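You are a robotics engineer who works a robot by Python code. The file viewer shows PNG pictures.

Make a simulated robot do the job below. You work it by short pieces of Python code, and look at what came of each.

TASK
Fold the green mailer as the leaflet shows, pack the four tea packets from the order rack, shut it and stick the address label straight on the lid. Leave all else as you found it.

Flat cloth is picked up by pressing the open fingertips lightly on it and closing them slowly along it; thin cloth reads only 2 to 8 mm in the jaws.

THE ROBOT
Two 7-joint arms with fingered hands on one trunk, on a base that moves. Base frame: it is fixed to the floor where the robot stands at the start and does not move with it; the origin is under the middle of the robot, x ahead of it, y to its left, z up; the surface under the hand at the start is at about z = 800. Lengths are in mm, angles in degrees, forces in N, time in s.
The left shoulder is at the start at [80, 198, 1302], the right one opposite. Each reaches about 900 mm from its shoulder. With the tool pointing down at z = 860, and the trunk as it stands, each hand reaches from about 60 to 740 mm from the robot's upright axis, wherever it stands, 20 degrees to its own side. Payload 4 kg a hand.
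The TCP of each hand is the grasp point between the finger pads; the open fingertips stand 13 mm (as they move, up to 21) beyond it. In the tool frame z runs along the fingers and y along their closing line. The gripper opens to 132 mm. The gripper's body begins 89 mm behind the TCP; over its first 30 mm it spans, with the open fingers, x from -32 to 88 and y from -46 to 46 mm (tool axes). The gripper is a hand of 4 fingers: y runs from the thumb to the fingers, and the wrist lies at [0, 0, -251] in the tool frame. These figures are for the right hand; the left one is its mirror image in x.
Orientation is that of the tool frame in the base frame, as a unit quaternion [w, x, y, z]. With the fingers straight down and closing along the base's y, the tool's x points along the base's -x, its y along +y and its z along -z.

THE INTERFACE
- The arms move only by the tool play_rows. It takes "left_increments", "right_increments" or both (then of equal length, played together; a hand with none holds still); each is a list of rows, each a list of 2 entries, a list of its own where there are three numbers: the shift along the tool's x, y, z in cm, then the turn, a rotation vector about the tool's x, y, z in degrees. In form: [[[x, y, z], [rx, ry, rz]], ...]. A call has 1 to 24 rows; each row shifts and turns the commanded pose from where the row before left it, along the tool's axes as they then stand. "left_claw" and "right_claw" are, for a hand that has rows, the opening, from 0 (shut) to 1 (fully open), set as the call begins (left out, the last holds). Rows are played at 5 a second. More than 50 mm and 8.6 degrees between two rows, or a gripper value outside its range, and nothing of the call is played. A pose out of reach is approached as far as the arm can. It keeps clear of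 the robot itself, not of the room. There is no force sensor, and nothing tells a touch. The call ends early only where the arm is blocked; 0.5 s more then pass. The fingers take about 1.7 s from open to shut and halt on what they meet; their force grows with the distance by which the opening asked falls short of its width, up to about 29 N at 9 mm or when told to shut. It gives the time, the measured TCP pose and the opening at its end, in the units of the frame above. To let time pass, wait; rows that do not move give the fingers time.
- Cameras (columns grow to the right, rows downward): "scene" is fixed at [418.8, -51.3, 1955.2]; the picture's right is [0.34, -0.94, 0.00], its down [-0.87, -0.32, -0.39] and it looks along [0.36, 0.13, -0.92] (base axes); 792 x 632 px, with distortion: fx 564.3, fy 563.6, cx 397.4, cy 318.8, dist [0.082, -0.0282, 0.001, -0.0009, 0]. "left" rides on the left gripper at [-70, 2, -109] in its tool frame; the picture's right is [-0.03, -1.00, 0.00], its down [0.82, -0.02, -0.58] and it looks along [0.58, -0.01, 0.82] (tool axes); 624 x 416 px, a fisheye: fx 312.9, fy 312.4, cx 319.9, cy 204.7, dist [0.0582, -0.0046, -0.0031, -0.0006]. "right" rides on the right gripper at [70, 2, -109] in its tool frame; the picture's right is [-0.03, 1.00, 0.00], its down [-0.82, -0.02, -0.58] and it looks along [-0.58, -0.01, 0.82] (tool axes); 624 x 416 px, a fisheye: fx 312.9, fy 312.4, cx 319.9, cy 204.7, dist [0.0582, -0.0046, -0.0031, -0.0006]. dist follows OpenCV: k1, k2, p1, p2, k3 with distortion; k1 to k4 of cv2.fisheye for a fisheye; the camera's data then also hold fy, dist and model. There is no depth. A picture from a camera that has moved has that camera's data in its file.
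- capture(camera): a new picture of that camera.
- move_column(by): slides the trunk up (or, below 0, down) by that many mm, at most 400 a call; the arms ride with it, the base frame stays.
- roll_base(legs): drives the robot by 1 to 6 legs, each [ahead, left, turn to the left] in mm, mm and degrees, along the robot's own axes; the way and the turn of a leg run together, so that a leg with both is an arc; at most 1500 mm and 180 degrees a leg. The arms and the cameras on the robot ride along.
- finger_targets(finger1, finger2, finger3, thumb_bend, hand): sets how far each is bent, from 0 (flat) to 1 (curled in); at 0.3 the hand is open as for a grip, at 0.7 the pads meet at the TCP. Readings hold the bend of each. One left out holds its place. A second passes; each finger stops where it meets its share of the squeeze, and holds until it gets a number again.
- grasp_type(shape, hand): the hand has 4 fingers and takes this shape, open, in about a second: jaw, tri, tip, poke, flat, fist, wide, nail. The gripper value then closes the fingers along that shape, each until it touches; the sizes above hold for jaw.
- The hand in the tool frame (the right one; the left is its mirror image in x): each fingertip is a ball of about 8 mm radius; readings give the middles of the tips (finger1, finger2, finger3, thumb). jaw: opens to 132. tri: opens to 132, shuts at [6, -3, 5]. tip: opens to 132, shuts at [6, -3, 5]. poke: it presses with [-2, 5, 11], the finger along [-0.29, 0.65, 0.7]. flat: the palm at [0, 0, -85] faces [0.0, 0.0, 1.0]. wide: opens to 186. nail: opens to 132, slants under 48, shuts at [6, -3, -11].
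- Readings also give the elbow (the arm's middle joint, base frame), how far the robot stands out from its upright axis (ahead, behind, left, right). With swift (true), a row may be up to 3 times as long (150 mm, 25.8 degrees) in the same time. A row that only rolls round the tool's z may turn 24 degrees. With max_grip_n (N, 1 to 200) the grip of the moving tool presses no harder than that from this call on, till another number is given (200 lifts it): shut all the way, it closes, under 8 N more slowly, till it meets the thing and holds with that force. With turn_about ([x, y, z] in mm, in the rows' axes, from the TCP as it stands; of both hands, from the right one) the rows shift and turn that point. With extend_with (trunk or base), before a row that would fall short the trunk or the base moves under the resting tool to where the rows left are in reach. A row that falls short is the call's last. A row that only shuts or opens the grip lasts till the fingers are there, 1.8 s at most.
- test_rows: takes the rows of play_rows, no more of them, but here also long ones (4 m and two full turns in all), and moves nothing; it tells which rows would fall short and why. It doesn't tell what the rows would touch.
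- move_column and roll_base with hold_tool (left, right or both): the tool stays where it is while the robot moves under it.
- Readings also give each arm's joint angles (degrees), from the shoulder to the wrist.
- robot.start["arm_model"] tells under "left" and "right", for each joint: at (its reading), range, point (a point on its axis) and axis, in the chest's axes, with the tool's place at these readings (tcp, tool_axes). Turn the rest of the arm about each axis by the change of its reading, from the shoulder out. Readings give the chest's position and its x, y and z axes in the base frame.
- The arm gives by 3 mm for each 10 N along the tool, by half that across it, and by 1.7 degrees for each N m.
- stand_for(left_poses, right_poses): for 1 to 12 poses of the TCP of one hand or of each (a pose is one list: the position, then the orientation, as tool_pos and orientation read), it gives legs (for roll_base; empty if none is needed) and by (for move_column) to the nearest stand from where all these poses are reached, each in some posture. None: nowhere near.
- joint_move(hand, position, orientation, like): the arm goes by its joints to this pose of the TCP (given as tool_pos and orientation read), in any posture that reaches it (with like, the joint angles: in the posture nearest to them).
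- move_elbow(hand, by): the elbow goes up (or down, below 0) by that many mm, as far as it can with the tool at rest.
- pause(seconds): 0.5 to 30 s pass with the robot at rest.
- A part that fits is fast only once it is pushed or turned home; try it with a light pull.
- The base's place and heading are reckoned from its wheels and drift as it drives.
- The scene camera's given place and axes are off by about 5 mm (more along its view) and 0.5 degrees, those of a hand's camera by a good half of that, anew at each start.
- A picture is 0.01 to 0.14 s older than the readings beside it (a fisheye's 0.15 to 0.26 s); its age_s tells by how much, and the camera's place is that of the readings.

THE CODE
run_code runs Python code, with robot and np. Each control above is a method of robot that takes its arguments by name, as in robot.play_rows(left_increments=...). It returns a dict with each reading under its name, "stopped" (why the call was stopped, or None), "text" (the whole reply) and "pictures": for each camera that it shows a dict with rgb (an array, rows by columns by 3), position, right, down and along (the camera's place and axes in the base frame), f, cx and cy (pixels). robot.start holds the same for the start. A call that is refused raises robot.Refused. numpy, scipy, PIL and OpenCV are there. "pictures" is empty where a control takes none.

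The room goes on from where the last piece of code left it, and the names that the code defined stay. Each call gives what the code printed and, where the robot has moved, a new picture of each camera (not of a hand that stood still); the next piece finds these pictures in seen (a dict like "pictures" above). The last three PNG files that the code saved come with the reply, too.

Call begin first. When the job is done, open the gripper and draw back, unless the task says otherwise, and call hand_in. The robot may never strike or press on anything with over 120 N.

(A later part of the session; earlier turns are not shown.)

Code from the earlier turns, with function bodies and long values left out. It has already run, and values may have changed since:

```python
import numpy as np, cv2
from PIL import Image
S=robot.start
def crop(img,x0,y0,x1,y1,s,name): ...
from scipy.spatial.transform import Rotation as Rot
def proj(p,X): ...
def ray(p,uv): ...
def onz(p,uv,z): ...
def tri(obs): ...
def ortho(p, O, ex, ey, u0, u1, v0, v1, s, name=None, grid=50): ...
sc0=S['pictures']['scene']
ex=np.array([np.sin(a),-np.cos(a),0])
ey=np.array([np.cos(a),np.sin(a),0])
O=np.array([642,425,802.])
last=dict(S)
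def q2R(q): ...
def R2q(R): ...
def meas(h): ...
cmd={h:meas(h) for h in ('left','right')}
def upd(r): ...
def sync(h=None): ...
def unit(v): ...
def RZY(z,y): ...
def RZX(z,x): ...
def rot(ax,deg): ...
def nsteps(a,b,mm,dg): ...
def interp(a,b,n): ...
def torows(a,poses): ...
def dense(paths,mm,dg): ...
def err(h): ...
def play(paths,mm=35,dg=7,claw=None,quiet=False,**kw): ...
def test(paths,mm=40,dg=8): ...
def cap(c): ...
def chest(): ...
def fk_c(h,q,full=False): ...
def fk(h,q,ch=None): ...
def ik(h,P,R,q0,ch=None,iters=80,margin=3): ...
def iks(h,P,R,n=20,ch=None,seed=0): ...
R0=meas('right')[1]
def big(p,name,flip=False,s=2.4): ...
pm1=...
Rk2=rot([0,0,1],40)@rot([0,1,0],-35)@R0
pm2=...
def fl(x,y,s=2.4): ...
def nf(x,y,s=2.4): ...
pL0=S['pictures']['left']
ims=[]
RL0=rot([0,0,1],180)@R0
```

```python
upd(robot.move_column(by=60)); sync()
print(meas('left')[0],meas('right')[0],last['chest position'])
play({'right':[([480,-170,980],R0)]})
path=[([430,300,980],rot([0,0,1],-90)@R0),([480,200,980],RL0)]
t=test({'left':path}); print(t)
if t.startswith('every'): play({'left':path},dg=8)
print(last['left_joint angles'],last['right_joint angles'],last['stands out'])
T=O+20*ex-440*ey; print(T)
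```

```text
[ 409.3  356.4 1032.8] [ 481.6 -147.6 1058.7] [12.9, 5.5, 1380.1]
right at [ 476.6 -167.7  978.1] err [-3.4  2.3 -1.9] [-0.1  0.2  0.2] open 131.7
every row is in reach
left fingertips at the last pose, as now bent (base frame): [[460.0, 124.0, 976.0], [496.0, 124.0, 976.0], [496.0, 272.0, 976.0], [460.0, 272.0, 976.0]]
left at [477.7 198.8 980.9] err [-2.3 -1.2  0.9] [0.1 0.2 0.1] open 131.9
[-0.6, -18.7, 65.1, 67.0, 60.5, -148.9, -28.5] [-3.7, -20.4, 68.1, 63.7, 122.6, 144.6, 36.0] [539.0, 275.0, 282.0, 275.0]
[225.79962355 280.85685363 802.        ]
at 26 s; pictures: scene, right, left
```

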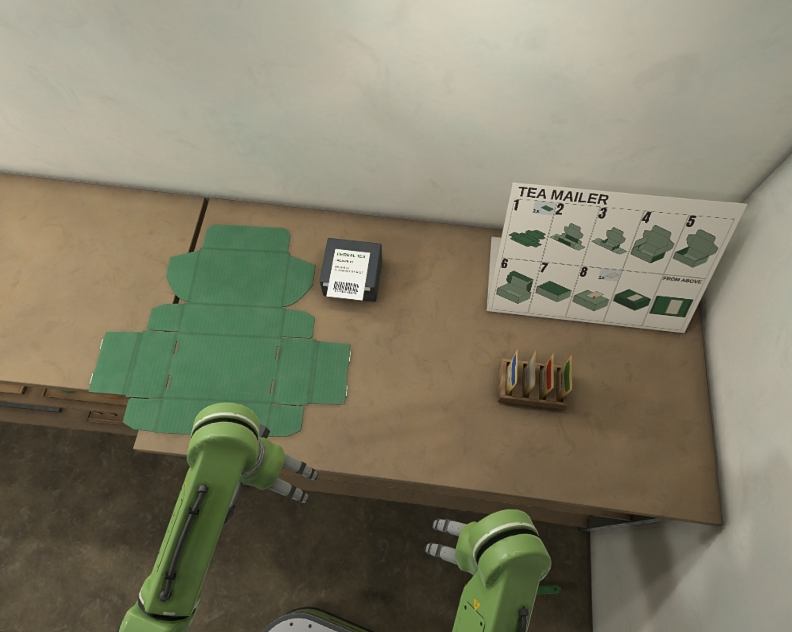

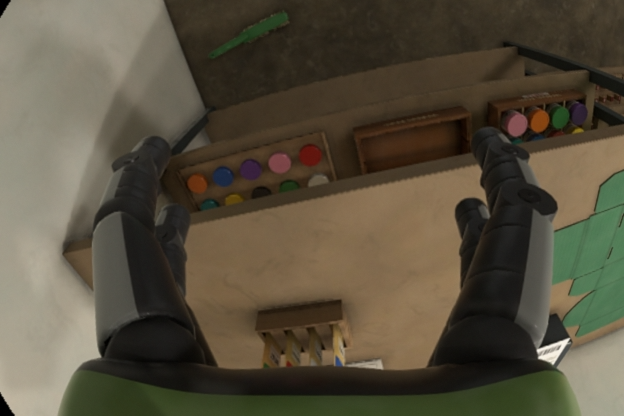

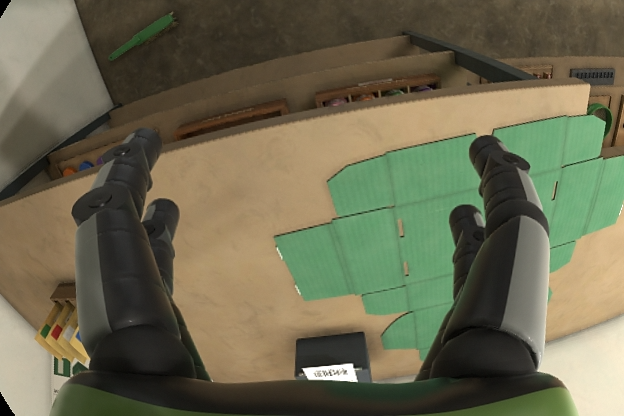

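```python
T=O+15*ex-465*ey
print(T, last['robot x, y, heading'])
h=np.radians(14)
d=T[:2]-np.array([0,220]); 
r=upd(robot.roll_base(legs=[[0,220,0],[0,0,14],[float(d@[np.cos(h),np.sin(h)]),float(d@[-np.sin(h),np.cos(h)]),0]]))
print(r['text']); sync()
```

```text
[200.40905346 278.55056869 802.        ] [1.5, 0.3, 0.1]
time: 30.4
left_tool_pos: [614.4, 592.7, 981.2]
left_orientation: [-0.001, 0.992, 0.126, -0.001]
left_opening: 131.9
left_shape: jaw
left_bend: [0.3, 0.3, 0.3, 0.3]
left_fingertips: [[-18.3, 73.6, 4.7], [18.5, 74.2, 5.3], [17.8, -74.2, 4.4], [-18.2, -73.2, 4.3]]
left_joint angles: [0.2, -18.2, 64.7, 66.9, 60.7, -148.7, -29.3]
left_elbow: [322.4, 517.4, 1146.5]
right_tool_pos: [705.2, 235.3, 977.5]
right_orientation: [-0.002, -0.127, 0.992, 0.0]
right_opening: 131.7
right_shape: jaw
right_bend: [0.3, 0.3, 0.3, 0.3]
right_fingertips: [[17.7, 73.6, 4.0], [-18.0, 74.3, 4.5], [-17.9, -74.0, 4.9], [17.4, -74.4, 4.8]]
right_joint angles: [-4.3, -19.7, 68.0, 63.2, 122.3, 144.8, 36.4]
right_elbow: [417.2, 139.6, 1151.6]
trunk travel left (down, up): [-806.0, 34.0]
robot x, y, heading: [204.0, 282.8, 14.5]
stands out: [537.0, 275.0, 280.0, 275.0]
chest position: [211.9, 282.8, 1397.1]
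chest axes: [[0.9685, 0.2489, -0.0064], [-0.2489, 0.9685, 0.0017], [0.0066, 0.0, 1.0]]
at 30 s; pictures: scene, right, left
```

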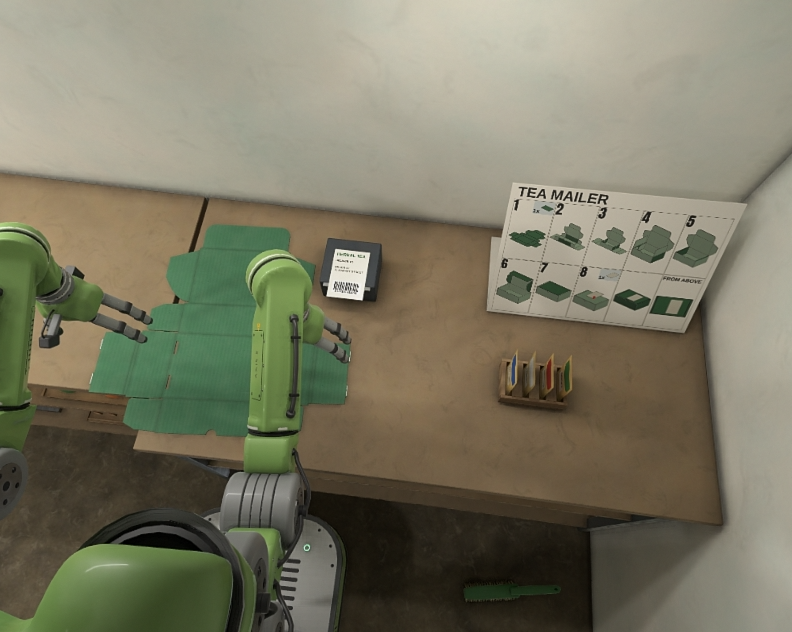

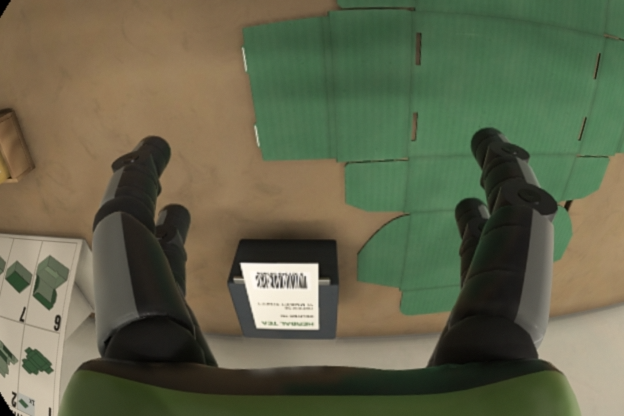

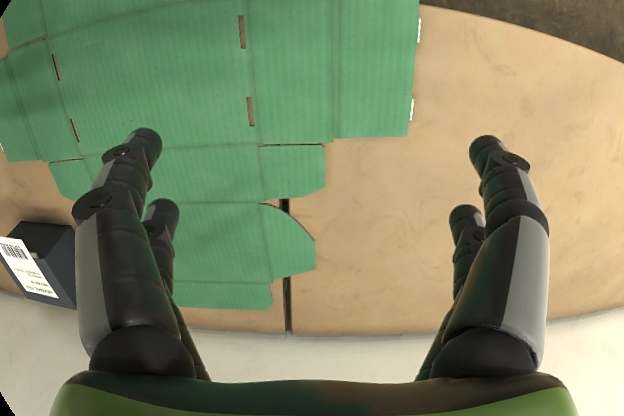

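```python
def W(u,v,h): return np.array([O[0],O[1],800.])+u*ex+v*ey+np.array([0,0,h])
ez=np.array([0,0,1.])
def D(u,v,w): return u*ex+v*ey+w*ez
def Rh(h,yaw=0,pitch=0):
    # camera looks along +v turned by yaw (to the left), pitch lifts the tool toward the look direction
    base=RZX(-ez,-ey if h=='right' else ey)
    return rot(ez,yaw)@rot(ex,pitch)@base
views=[]
def shot(h):
    robot.pause(seconds=0.5); p=cap(h); p['hand']=h; p['tcp']=meas(h); return p
posesR=[(200,-20,170,0,0),(200,0,120,50,0),(170,60,170,90,-10),(150,-100,110,20,10),(120,-60,190,20,-20),(220,40,130,130,-5)]
for u,v,hh,yw,pt in posesR:
    path={'right':[(W(u,v,hh),Rh('right',yw,pt))],'left':[(W(-u,v,hh),Rh('left',-yw,pt))]}
    t=test(path)
    if 'short' in t: print((u,v,hh,yw,pt),t[:300]); continue
    play(path,dg=8)
    views+= [shot('right'),shot('left')]
    s=cap('scene'); s['tips']={h:meas(h)[0]+np.array(last[h+'_fingertips'])@meas(h)[1].T for h in ('left','right')}; s['hand']='scene'; views.append(s)
hv=[v for v in views if v['hand']!='scene']
rows=[np.hstack([hv[i]['rgb'],hv[i+1]['rgb']]) for i in range(0,len(hv),2)]
Image.fromarray(np.vstack(rows[:3])).save('a.png'); Image.fromarray(np.vstack(rows[3:])).save('b.png')
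```

```text
right at [681.7 228.9 970. ] err [2.1 1.3 0. ] [ 0.2 -0.1 -0.1] open 131.7
left at [566.4 611.3 970.3] err [0.4 0.2 0.3] [0.1 0.1 0.1] open 131.9
right at [700.7 237.6 920.4] err [1.9 4.4 0.4] [ 0.2 -0.  -0. ] open 131.7
left at [586.7 618.1 920. ] err [1.5 1.3 0. ] [0.  0.1 0.3] open 131.9
right at [749.6 282.9 972.2] err [1.8 3.9 2.2] [0.1 0.1 0.1] open 131.7
left at [652.8 606.5 969.6] err [ 1.6  1.5 -0.4] [-0.1 -0.1 -0.2] open 131.9
right at [591.5 256.  909.7] err [ 2.8  3.2 -0.3] [ 0.1  0.  -0.1] open 131.7
left at [506.  541.1 911.5] err [2.5 0.7 1.5] [-0.1 -0.1  0.3] open 131.9
right at [621.3 296.2 989.2] err [ 2.7  3.3 -0.8] [ 0.3 -0.   0. ] open 131.7
left at [552.4 523.9 990.6] err [2.  0.9 0.6] [ 0.1  0.1 -0. ] open 131.9
right at [744.2 228.7 931.2] err [1.4 3.3 1.2] [-0.1  0.2 -0.1] open 131.7
left at [619.7 647.  929.2] err [ 1.8 -0.3 -0.8] [0.1 0.1 0.1] open 131.9
at 51 s; pictures: scene, right, left, a.png, b.png
```

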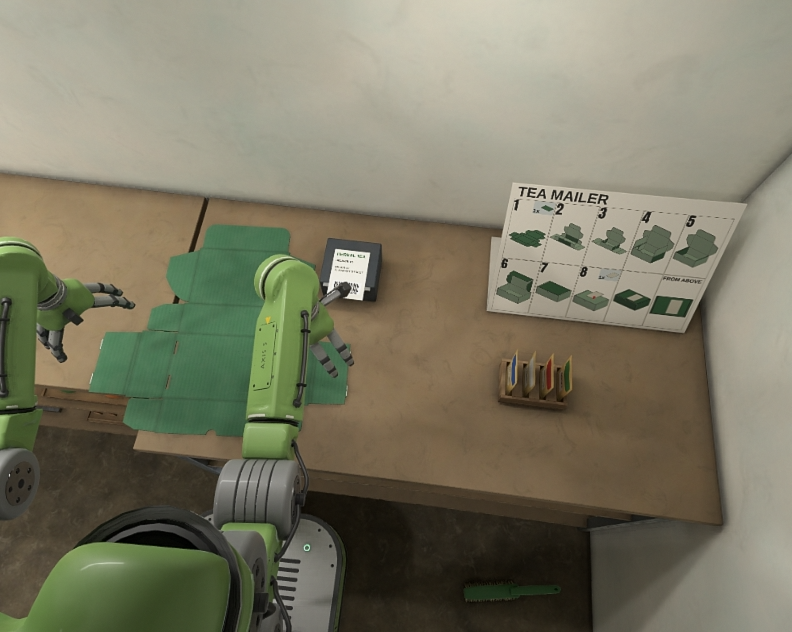

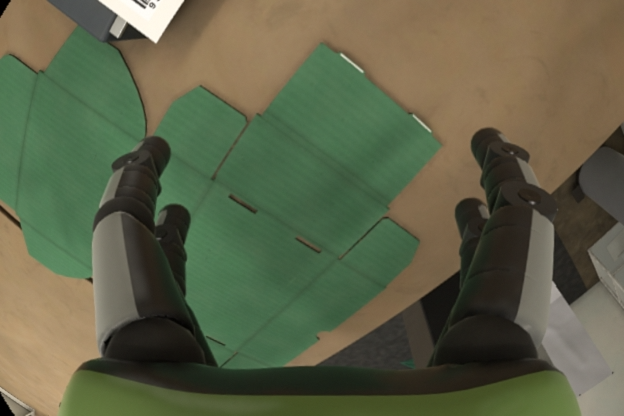

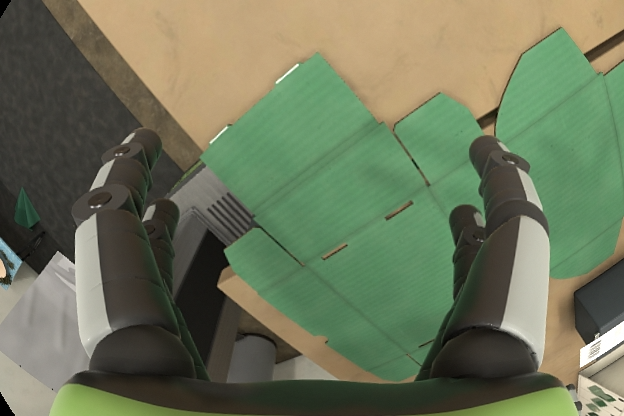

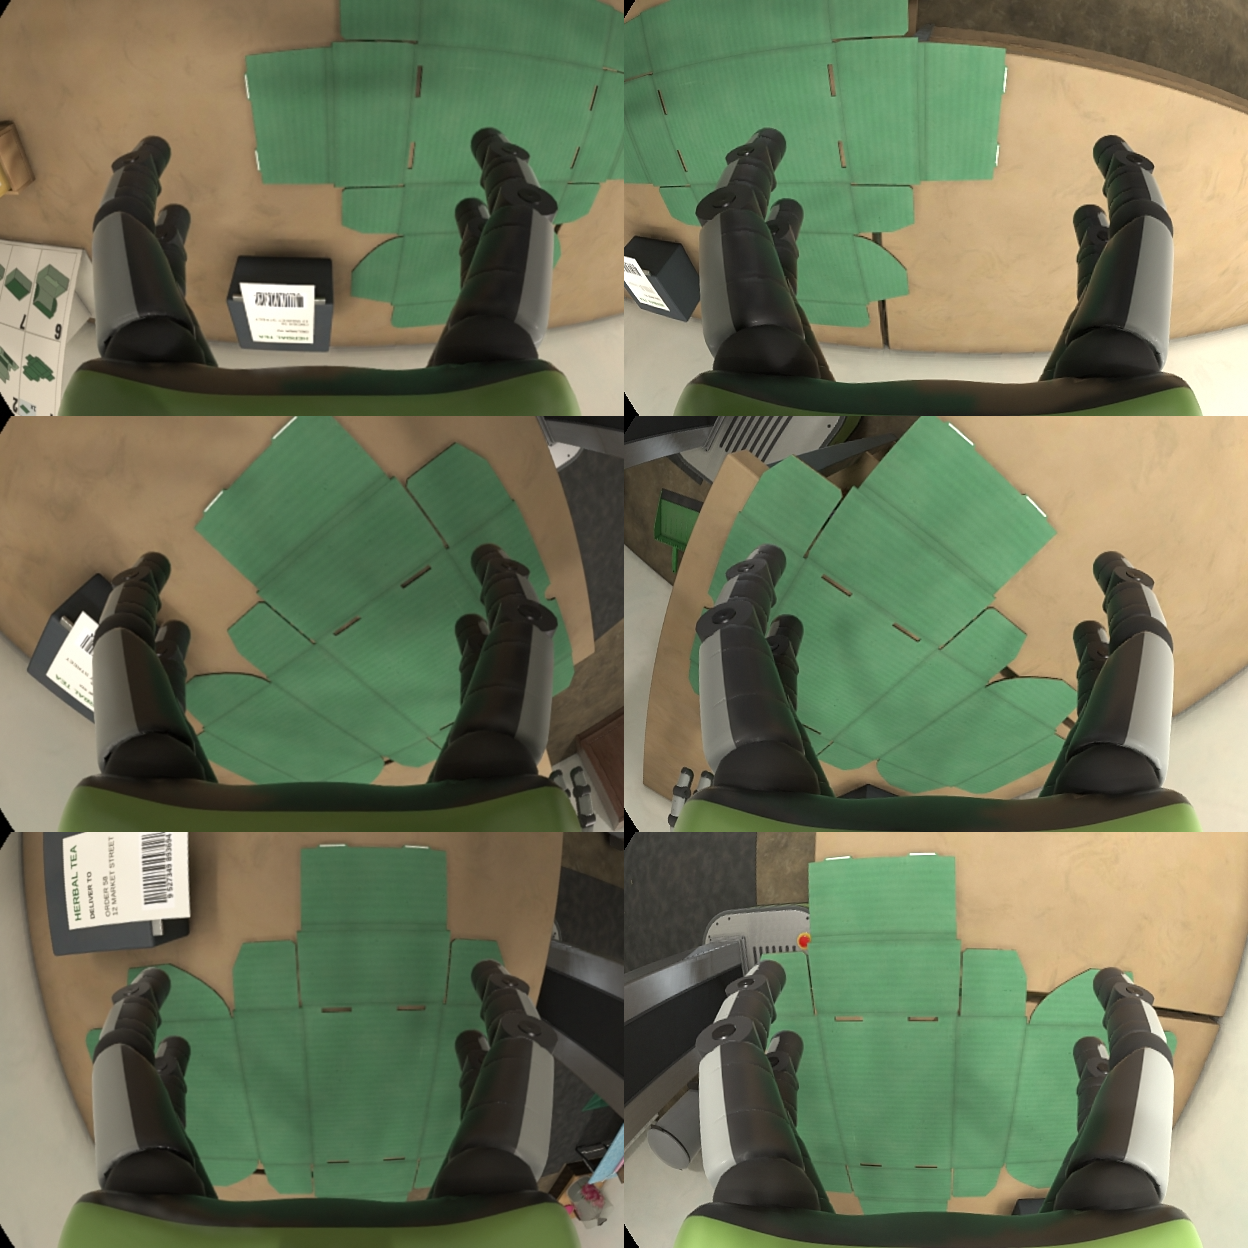

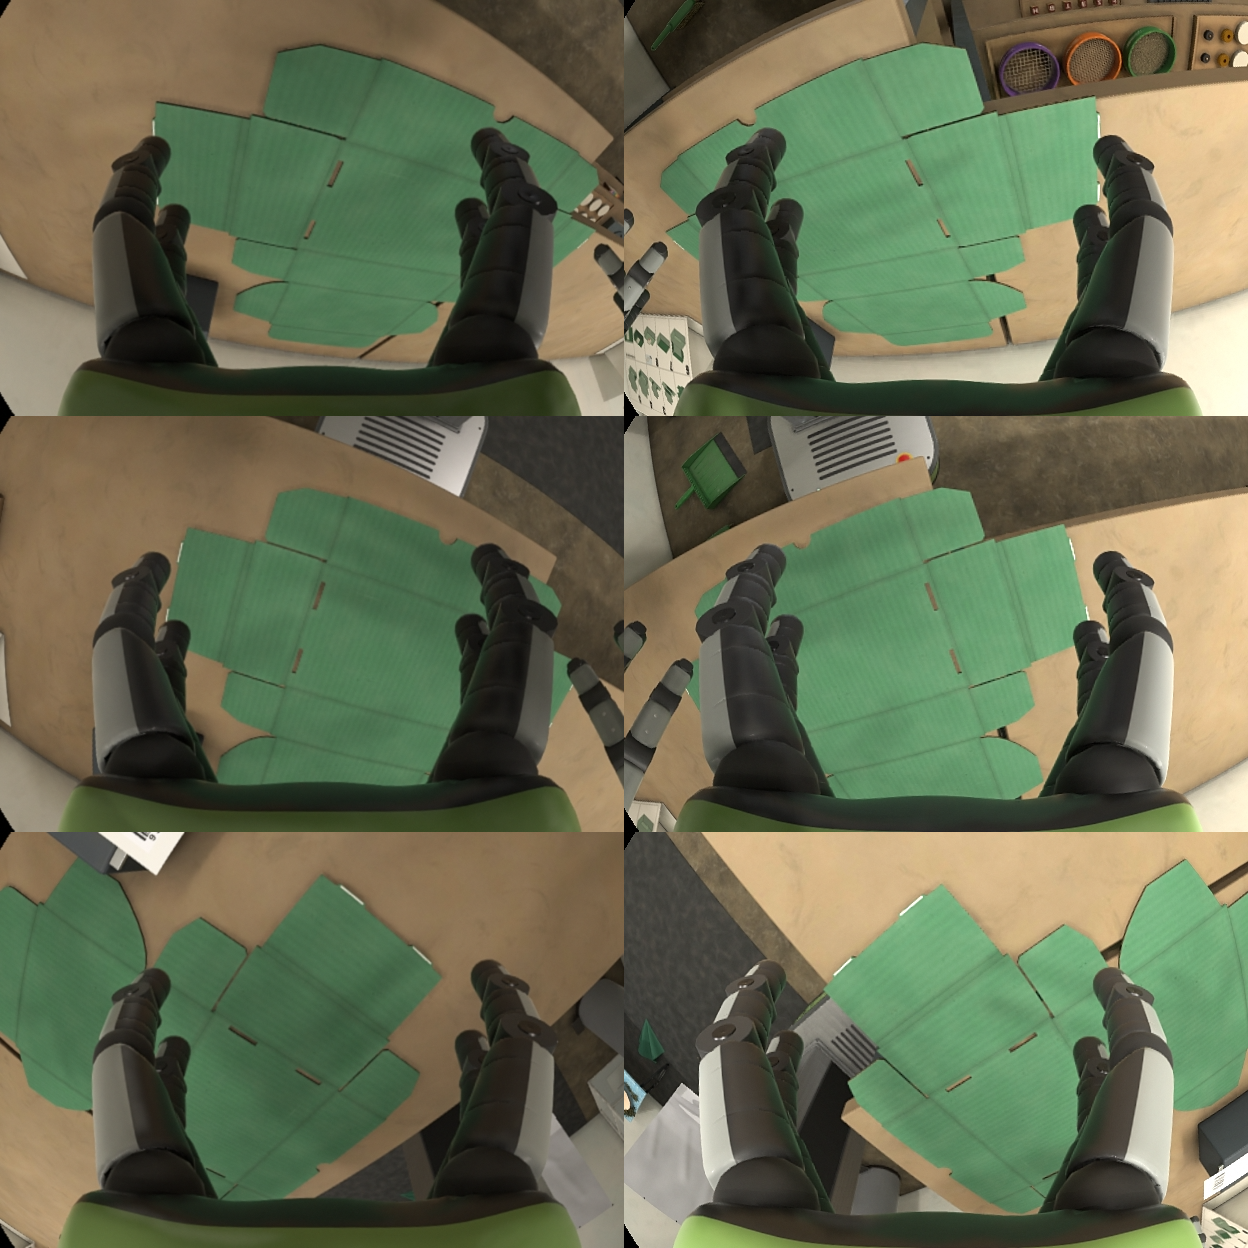

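```python
cmd['right']=(cmd['right'][0]+np.array([2.1,3.2,0.5]),cmd['right'][1]); cmd['left']=(cmd['left'][0]+np.array([1.6,0.7,0.2]),cmd['left'][1])
def green(im):
    a=np.array(im).astype(np.float32); return (a[...,1]-a[...,0])/(a.sum(-1)+30)
def patch(p,u,v,r,s=3,z=802):
    return ortho(p,[O[0],O[1],z],ex,ey,u-r,u+r,v-r,v+r,s,None,0)
feats=[]
for sg in (1,-1):
    for u,v in [(108,38),(108,-38),(263,66),(263,-67),(181,72),(181,-73),(113,73),(113,-74),(180,124),(181,-126),(104,144),(167,254),(101,279),(92,343)]:
        feats.append((sg*u+1,v))
feats.append((2,-138))
ref=sc0.copy(); 
# reference = scene picture without the arms over the blank
ref=views[2] if False else sc0
obs=[]
def occl(p):
    m=np.zeros(p['rgb'].shape[:2],np.uint8)
    a=p['rgb'].astype(int)
    if p['hand']=='right':
        cv2.fillPoly(m,[np.array([[60,416],[85,215],[110,150],[150,128],[178,150],[195,205],[220,360],[428,360],[450,200],[468,130],[500,122],[535,150],[562,200],[590,416]])],1)
    else:
        cv2.fillPoly(m,[np.array([[45,416],[65,200],[100,145],[145,120],[168,140],[185,205],[215,372],[412,372],[443,205],[465,135],[495,128],[535,155],[555,220],[580,416]])],1)
    return m
for i,p in enumerate(hv):
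    m=occl(p)
    for j,(u,v) in enumerate(feats):
        T_=green(patch(ref,u,v,22))
        q=proj(p,[W(u+a,v+8+b,2) for a in(-24,0,24) for b in (-24,0,24)])
        if (q[:,0]<2).any() or (q[:,0]>621).any() or (q[:,1]<2).any() or (q[:,1]>413).any(): continue
        if m[q[:,1].astype(int),q[:,0].astype(int)].any(): continue
        if ray(p,q[4])[2]>-0.55: continue
        I_=green(patch(p,u,v,42))
        res=cv2.matchTemplate(I_,T_,cv2.TM_CCOEFF_NORMED); _,mx,_,loc=cv2.minMaxLoc(res)
        if mx<0.75: continue
        du=loc[0]/3-20; dv=-(loc[1]/3-20)
        obs.append((i,j,proj(p,W(u+du,v+dv,2))[0],mx,du,dv))
print(len(obs))
for i in range(len(hv)):
    o=[x for x in obs if x[0]==i]; print(i,hv[i]['hand'],len(o),np.round(np.median([x[4:] for x in o],0),1) if o else None)
```

```text
104
0 right 13 [ 1.3 12. ]
1 left 16 [6.8 9.3]
2 right 7 [-0.7 12.3]
3 left 7 [5.3 8.3]
4 right 10 [ 0.3 10.2]
5 left 10 [2.7 8. ]
6 right 4 [ 0.8 11.5]
7 left 5 [8.  8.7]
8 right 8 [ 0.3 13.3]
9 left 9 [ 7.7 10. ]
10 right 8 [ 2.  10.2]
11 left 7 [0.  9.3]
at 51 s; pictures: none, as the robot has not moved
```

```python
from scipy.optimize import least_squares
CAL={'left':np.zeros(6),'right':np.zeros(6),'scene':np.zeros(6)}
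def corr(p,c):
    q=dict(p); M=np.stack([p['right'],p['down'],p['along']],1); M2=M@Rot.from_rotvec(np.radians(c[3:])).as_matrix()
    q['position']=p['position']+M@c[:3]; q['right'],q['down'],q['along']=M2.T; return q
used=sorted(set(o[1] for o in obs if sum(x[1]==o[1] for x in obs)>=2))
X0=np.array([W(feats[j][0]+3,feats[j][1]+10,2) for j in used])
def resid(x):
    c={'left':x[:6],'right':x[6:12]}; cs=x[12:18]; X=x[18:].reshape(-1,3); r=[]
    cp=[corr(p,c[p['hand']]) for p in hv]
    for i,j,uv,*_ in obs:
        if j in used: r+=list(proj(cp[i],X[used.index(j)])[0]-uv)
    s=corr(sc0,cs)
    for k,j in enumerate(used): r+=list(2*(proj(s,X[k])[0]-proj(sc0,W(*feats[j],2))[0]))
    r+=list(x[:3]/3)+list(x[3:6]/.3)+list(x[6:9]/3)+list(x[9:12]/.3)+list(cs[:3]/8)+list(cs[3:]/.6)
    r+=list((X[:,2]-803)/10)
    return np.array(r)
sol=least_squares(resid,np.r_[np.zeros(18),X0.ravel()],loss='soft_l1')
x=sol.x; print(x[:18].reshape(3,6).round(2), np.sqrt(np.mean(sol.fun**2)))
XF=x[18:].reshape(-1,3)
for k,j in enumerate(used): print(feats[j],np.round([(XF[k]-O)@ex,(XF[k]-O)@ey,XF[k][2]],1),sum(o[1]==j for o in obs))
```

```text
[[ 1.89 -0.46  0.4  -0.05  0.26  0.  ]
 [-0.02 -0.43 -1.39  0.3  -0.14  0.08]
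 [-4.2  -2.57 12.55  0.33  0.24 -0.12]] 0.5274572861698036
(109, 38) [110.8  49.5 800. ] 8
(109, -38) [111.1 -26.4 800.1] 8
(264, 66) [264.5  77.5 800.2] 2
(182, 72) [183.5  83.5 799.7] 6
(182, -73) [183.6 -61.  799.7] 5
(114, 73) [115.7  83.8 801.1] 5
(114, -74) [115.9 -62.2 799.9] 4
(181, 124) [182.5 135.2 798.8] 3
(105, 144) [107.7 154.8 800.8] 5
(102, 279) [103.4 290.2 798. ] 2
(-107, 38) [-103.    48.5  800.1] 8
(-107, -38) [-102.7  -27.   800.1] 8
(-262, 66) [-257.1   76.7  799.3] 2
(-262, -67) [-255.   -56.2  802.5] 3
(-180, 72) [-175.6   82.5  800. ] 5
(-180, -73) [-174.4  -61.7  800.5] 5
(-112, 73) [-108.1   83.9  800.1] 5
(-112, -74) [-107.8  -62.8  799.3] 3
(-179, 124) [-174.6  133.9  799.4] 3
(-103, 144) [-100.5  155.2  798.9] 5
(2, -138) [   5.3 -126.2  800.2] 4
at 51 s; pictures: none, as the robot has not moved
```

```python
CAL={'left':x[:6].copy(),'right':x[6:12].copy(),'scene':x[12:18].copy()}
O=O+4.05*ex+11.1*ey; O[2]=800
a=np.radians(16.7); ex=np.array([np.sin(a),-np.cos(a),0]); ey=np.array([np.cos(a),np.sin(a),0])
print(O)
def shot(h,wait=True):
    if wait and h!='scene': upd(robot.pause(seconds=0.5))
    p=corr(cap(h),CAL[h]); p['hand']=h
    if h!='scene': p['tcp']=meas(h)
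    return p
def loc(X): d=np.array(X)-np.array([O[0],O[1],800.]); return np.round(np.stack([d@ex,d@ey,d@ez],-1),1)
hvc=[corr(p,CAL[p['hand']]) for p in hv]
ortho(hvc[4],O,ex,ey,60,290,-160,160,4,'a.png',10)
ortho(hvc[11],O,ex,ey,-290,-60,-160,160,4,'b.png',10)
ortho(corr(sc0,CAL['scene']),O,ex,ey,-300,340,-200,400,2,'c.png',20)
```

```text
[653.7931612 424.2693504 800.       ]
at 51 s; pictures: a.png, b.png, c.png
```

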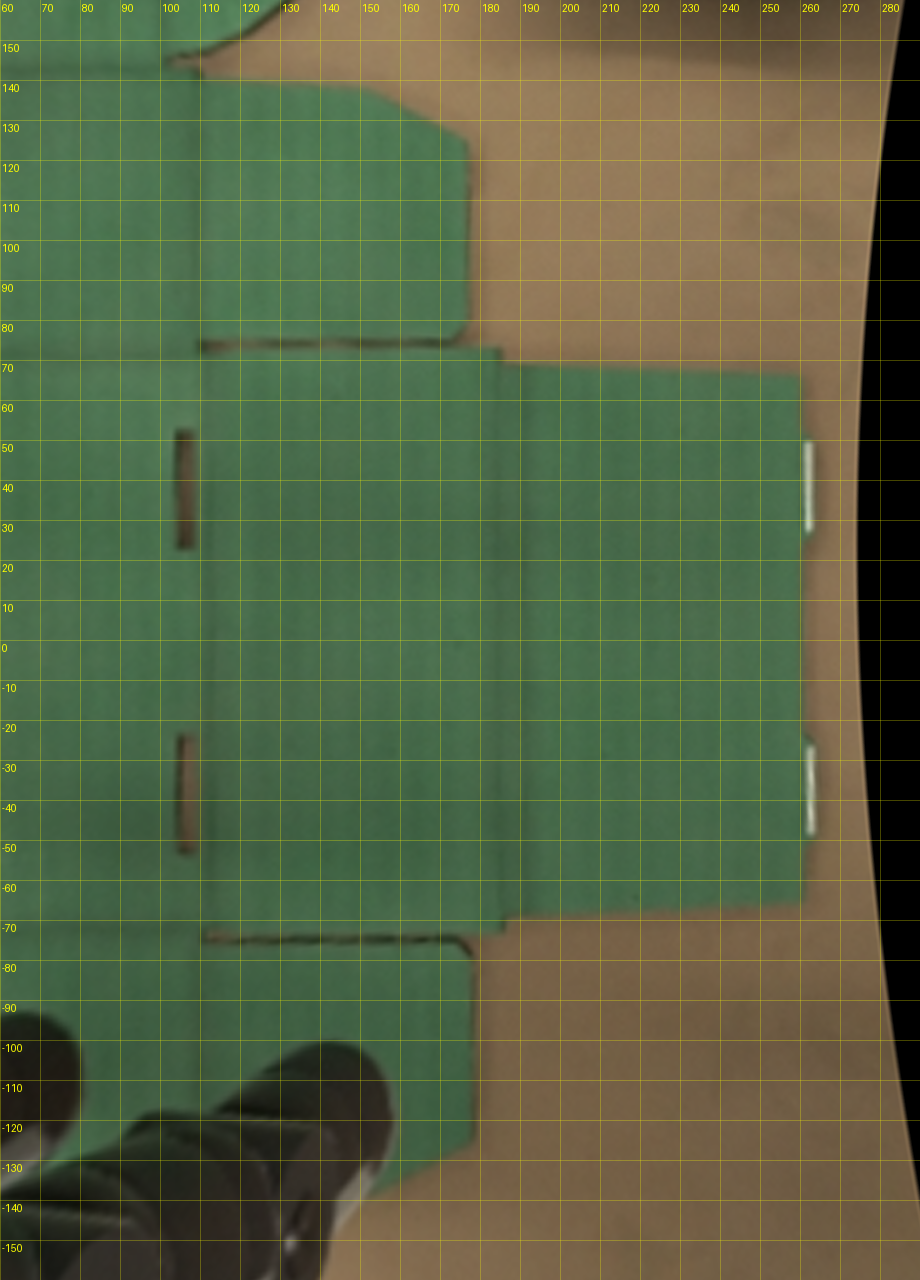

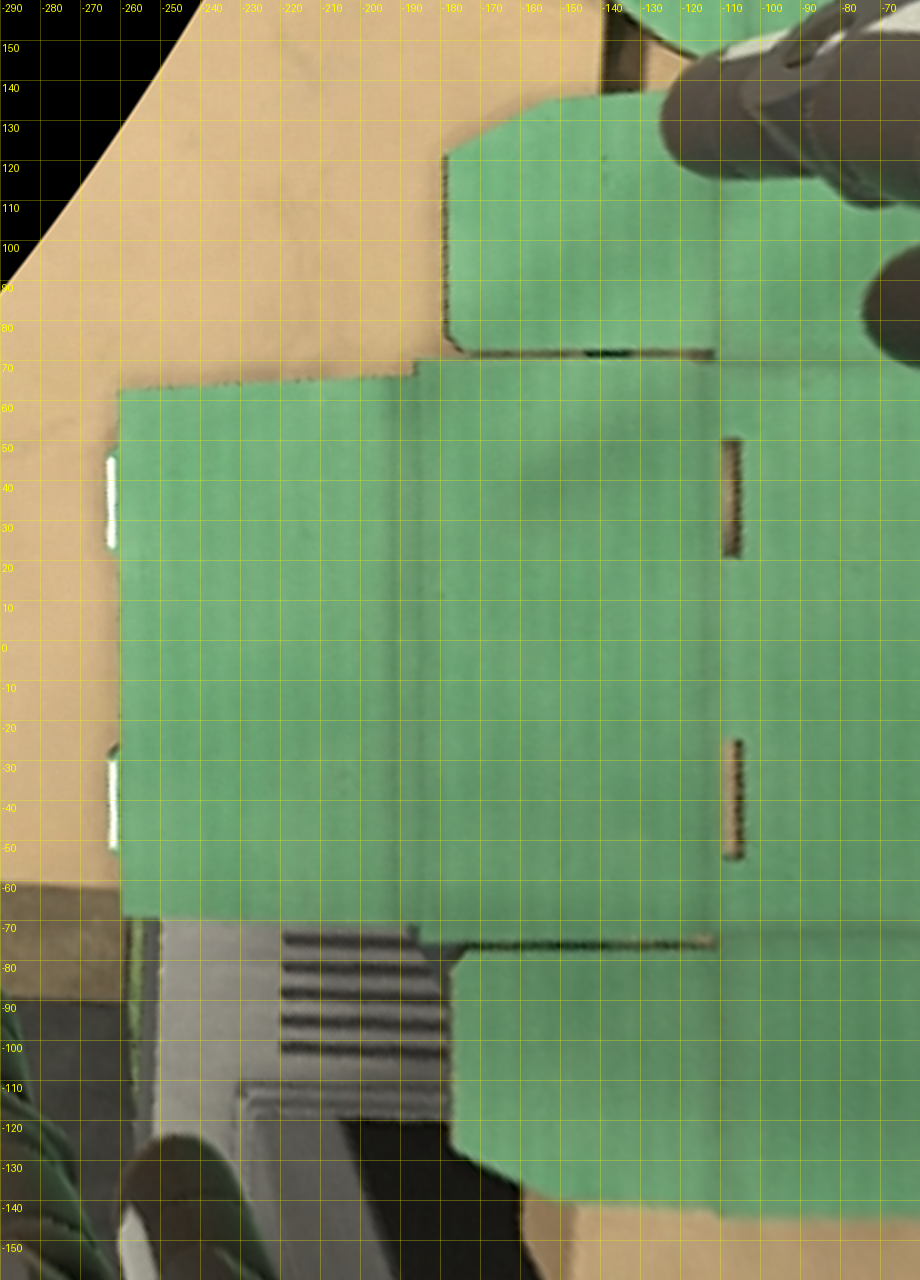

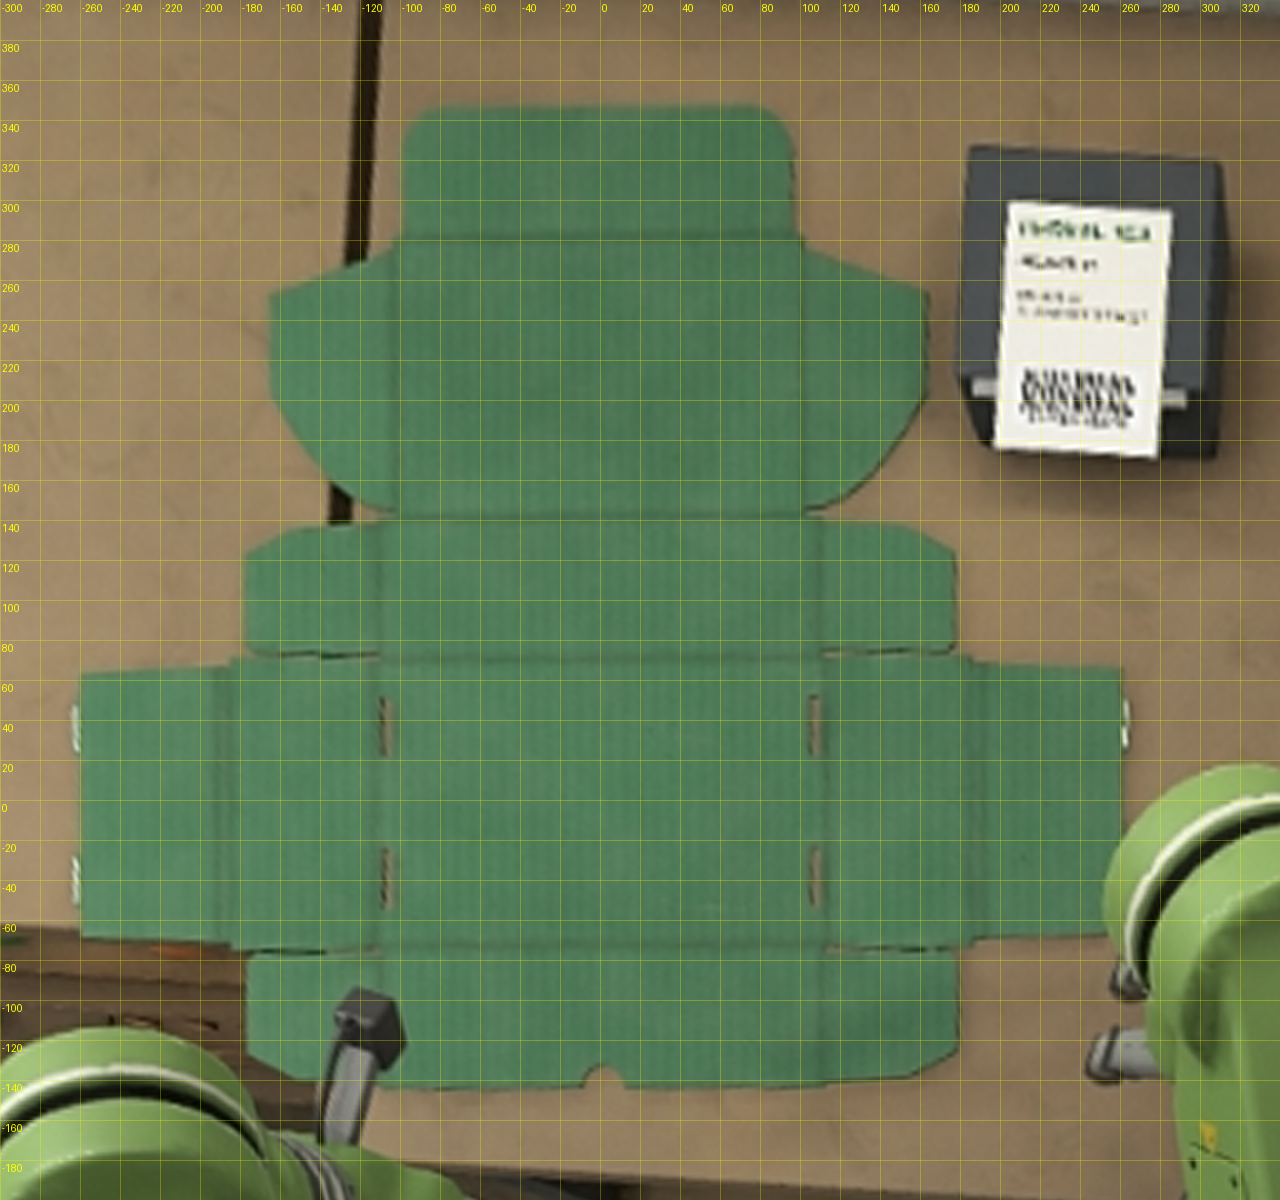

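```python
path={'right':[(W(200,0,170),Rh('right',90,0)),(W(40,-20,150),Rh('right',90,0))],'left':[(W(-200,0,170),Rh('left',-90,0)),(W(-90,-20,150),Rh('left',-90,30))]}
t=test(path); print(t[:500])
if 'short' not in t:
    play(path,dg=8)
    upd(robot.grasp_type(shape='nail',hand='right'))
    ims=[]
    for op in (1.0,0.5,0.35,0.2,0.0):
        play({'right':[cmd['right']]},claw={'right':op},quiet=True)
        print(op,last['right_opening'],last['right_bend'],last['right_fingertips'])
        ims.append(shot('left'))
    nailims=ims
    Image.fromarray(np.vstack([np.hstack([ims[i]['rgb'][::-1,::-1] for i in (0,1)]),np.hstack([ims[i]['rgb'][::-1,::-1] for i in (2,4)])])).save('a.png')
```

```text
every row is in reach
left fingertips at the last pose, as now bent (base frame): [[534.0, 496.0, 937.0], [543.0, 466.0, 955.0], [685.0, 509.0, 955.0], [676.0, 539.0, 937.0]]
right fingertips at the last pose, as now bent (base frame): [[580.0, 342.0, 945.0], [570.0, 376.0, 945.0], [711.0, 419.0, 945.0], [722.0, 384.0, 945.0]]
right at [645.  380.5 951.8] err [-1.1  0.3  1.8] [0.  0.  0.1] open 131.7
left at [609.5 501.8 950.6] err [ 0.7 -2.9  0.6] [0.2 0.1 0.1] open 131.9
1.0 131.7 [0.3, 0.3, 0.3, 0.3] [[17.7, 73.6, 4.0], [-18.0, 74.3, 4.5], [-17.9, -74.0, 4.9], [17.4, -74.4, 4.8]]
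0.5 66.4 [0.54, 0.54, 0.54, 0.46] [[17.5, 35.4, 1.3], [-18.2, 34.6, 1.3], [-18.0, -35.1, 1.3], [18.5, -37.7, 2.0]]
0.35 47.0 [0.6, 0.6, 0.6, 0.43] [[18.0, 30.0, -9.7], [-17.6, 30.3, -10.9], [-17.6, -30.1, -11.9], [18.7, -30.4, -11.3]]
0.2 25.5 [0.67, 0.67, 0.67, 0.52] [[18.4, 21.2, -10.8], [-17.1, 21.3, -10.7], [-17.2, -21.0, -9.9], [18.4, -22.2, -10.1]]
0.0 0.0 [0.76, 0.75, 0.75, 0.85] [[17.2, 5.2, -12.1], [-18.1, 5.3, -10.2], [-18.0, -5.9, -11.1], [18.4, -6.7, -11.0]]
at 64 s; pictures: scene, right, left, a.png
```

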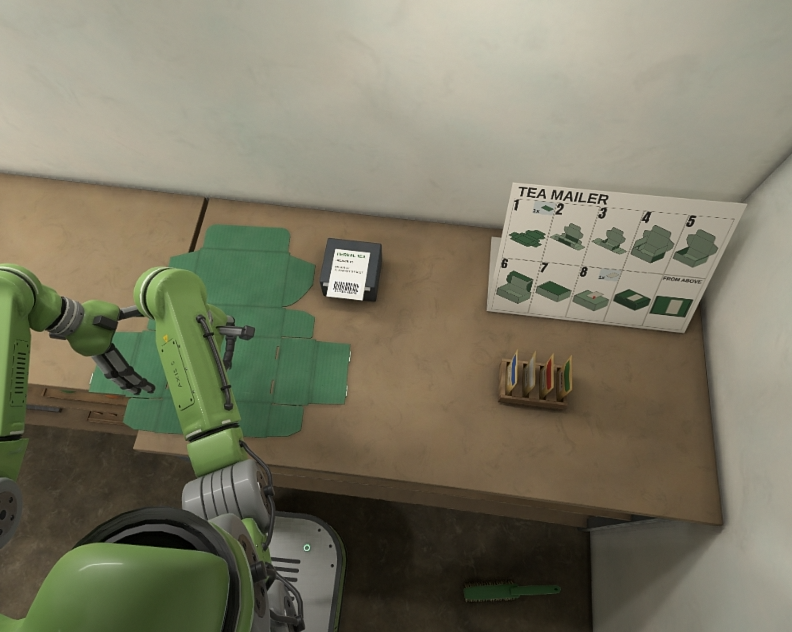

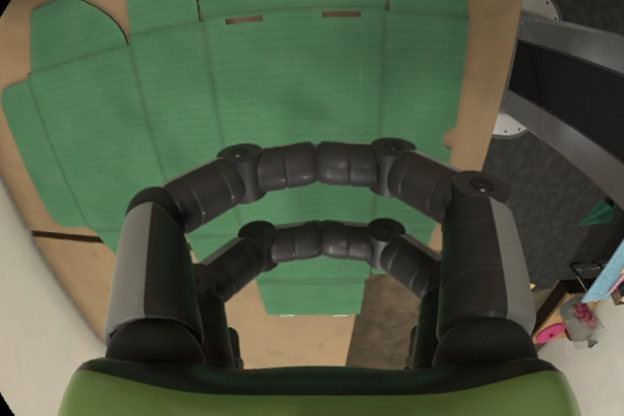

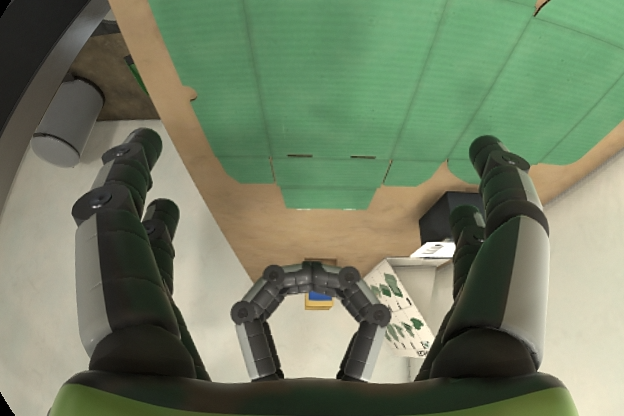

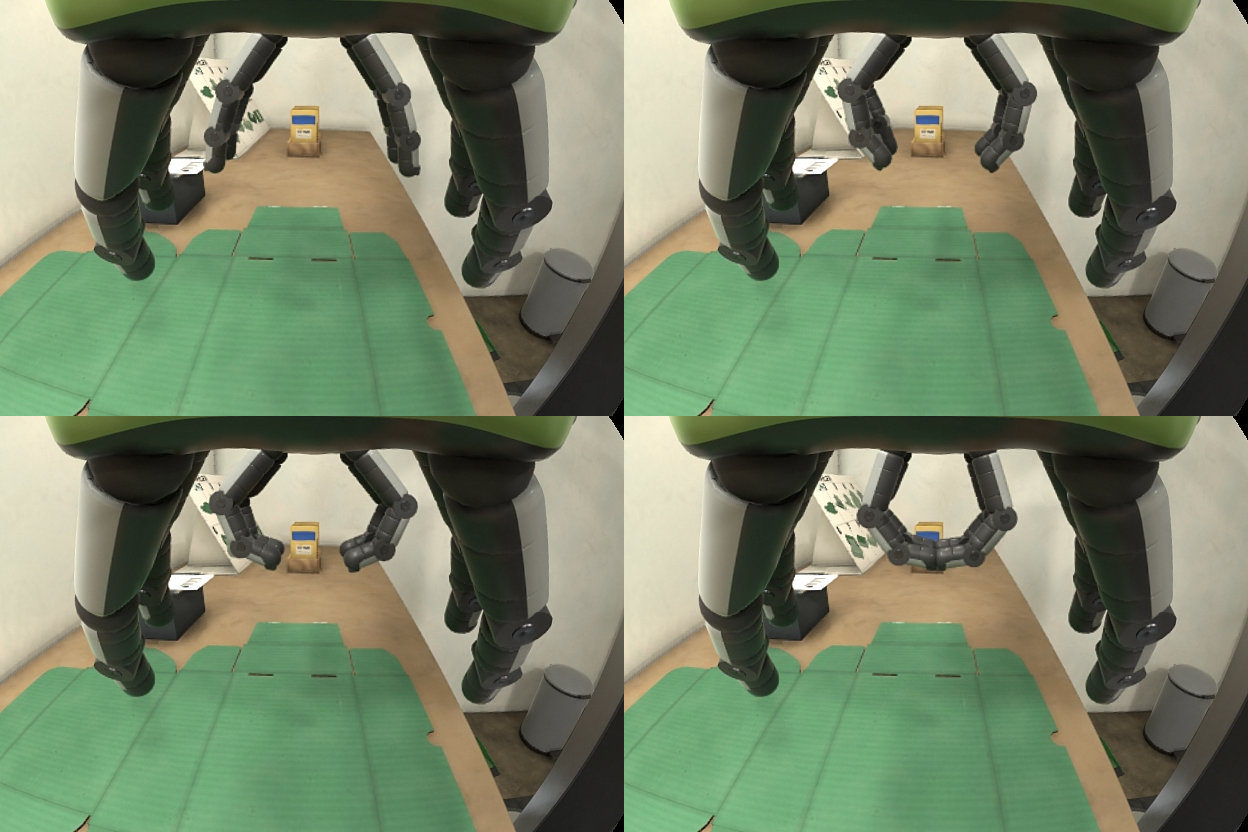

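```python
play({'right':[(W(10,-20,130),Rh('right',90,0))],'left':[(W(-70,-20,160),Rh('left',-90,30))]})
def sideview(xp=-22):
    p=shot('left'); P,R=meas('right')
    return np.array(ortho(p,P+R[:,0]*xp,R[:,1],-R[:,2],-95,95,-30,110,3.6,None,10))
ims=[]
for op in (1.0,0.5,0.35,0.1):
    play({'right':[cmd['right']]},claw={'right':op},quiet=True)
    ims.append(sideview())
Image.fromarray(np.vstack([np.hstack(ims[:2]),np.hstack(ims[2:])])).save('a.png')
ims=[]
for sh,op in (('jaw',0.0),('jaw',0.3),('poke',None),('tip',0.0)):
    upd(robot.grasp_type(shape=sh,hand='right'))
    if op is not None: play({'right':[cmd['right']]},claw={'right':op},quiet=True)
    print(sh,op,last['right_opening'],last['right_bend'],last['right_fingertips'])
    ims.append(sideview())
Image.fromarray(np.vstack([np.hstack(ims[:2]),np.hstack(ims[2:])])).save('b.png')
```

```text
right at [637.9 409.6 931.5] err [0.4 0.7 1.5] [0.  0.  0.1] open 0.0
left at [613.6 484.6 957.7] err [-0.9 -1.  -2.3] [0.3 0.2 0.1] open 131.9
jaw 0.0 0.0 [0.71, 0.71, 0.71, 0.7] [[17.8, 4.5, 4.8], [-17.1, 6.3, 4.3], [-17.6, -4.9, 4.9], [18.0, -5.6, 5.0]]
jaw 0.3 39.4 [0.58, 0.59, 0.59, 0.58] [[18.4, 26.9, 4.9], [-18.0, 27.0, 5.1], [-18.0, -26.6, 4.5], [18.2, -27.6, 5.0]]
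poke None 0.0 [0.81, 0.8, 0.8, 0.32] [[18.0, 10.2, -31.8], [-17.6, 10.6, -30.3], [-17.7, -10.1, -31.3], [1.0, 4.1, 4.9]]
tip 0.0 0.0 [0.71, 0.71, 0.7, 0.7] [[18.0, 6.2, 6.1], [-18.0, 4.6, 6.4], [-17.5, -8.5, 5.5], [18.6, -7.4, 4.5]]
at 92 s; pictures: scene, right, left, a.png, b.png
```

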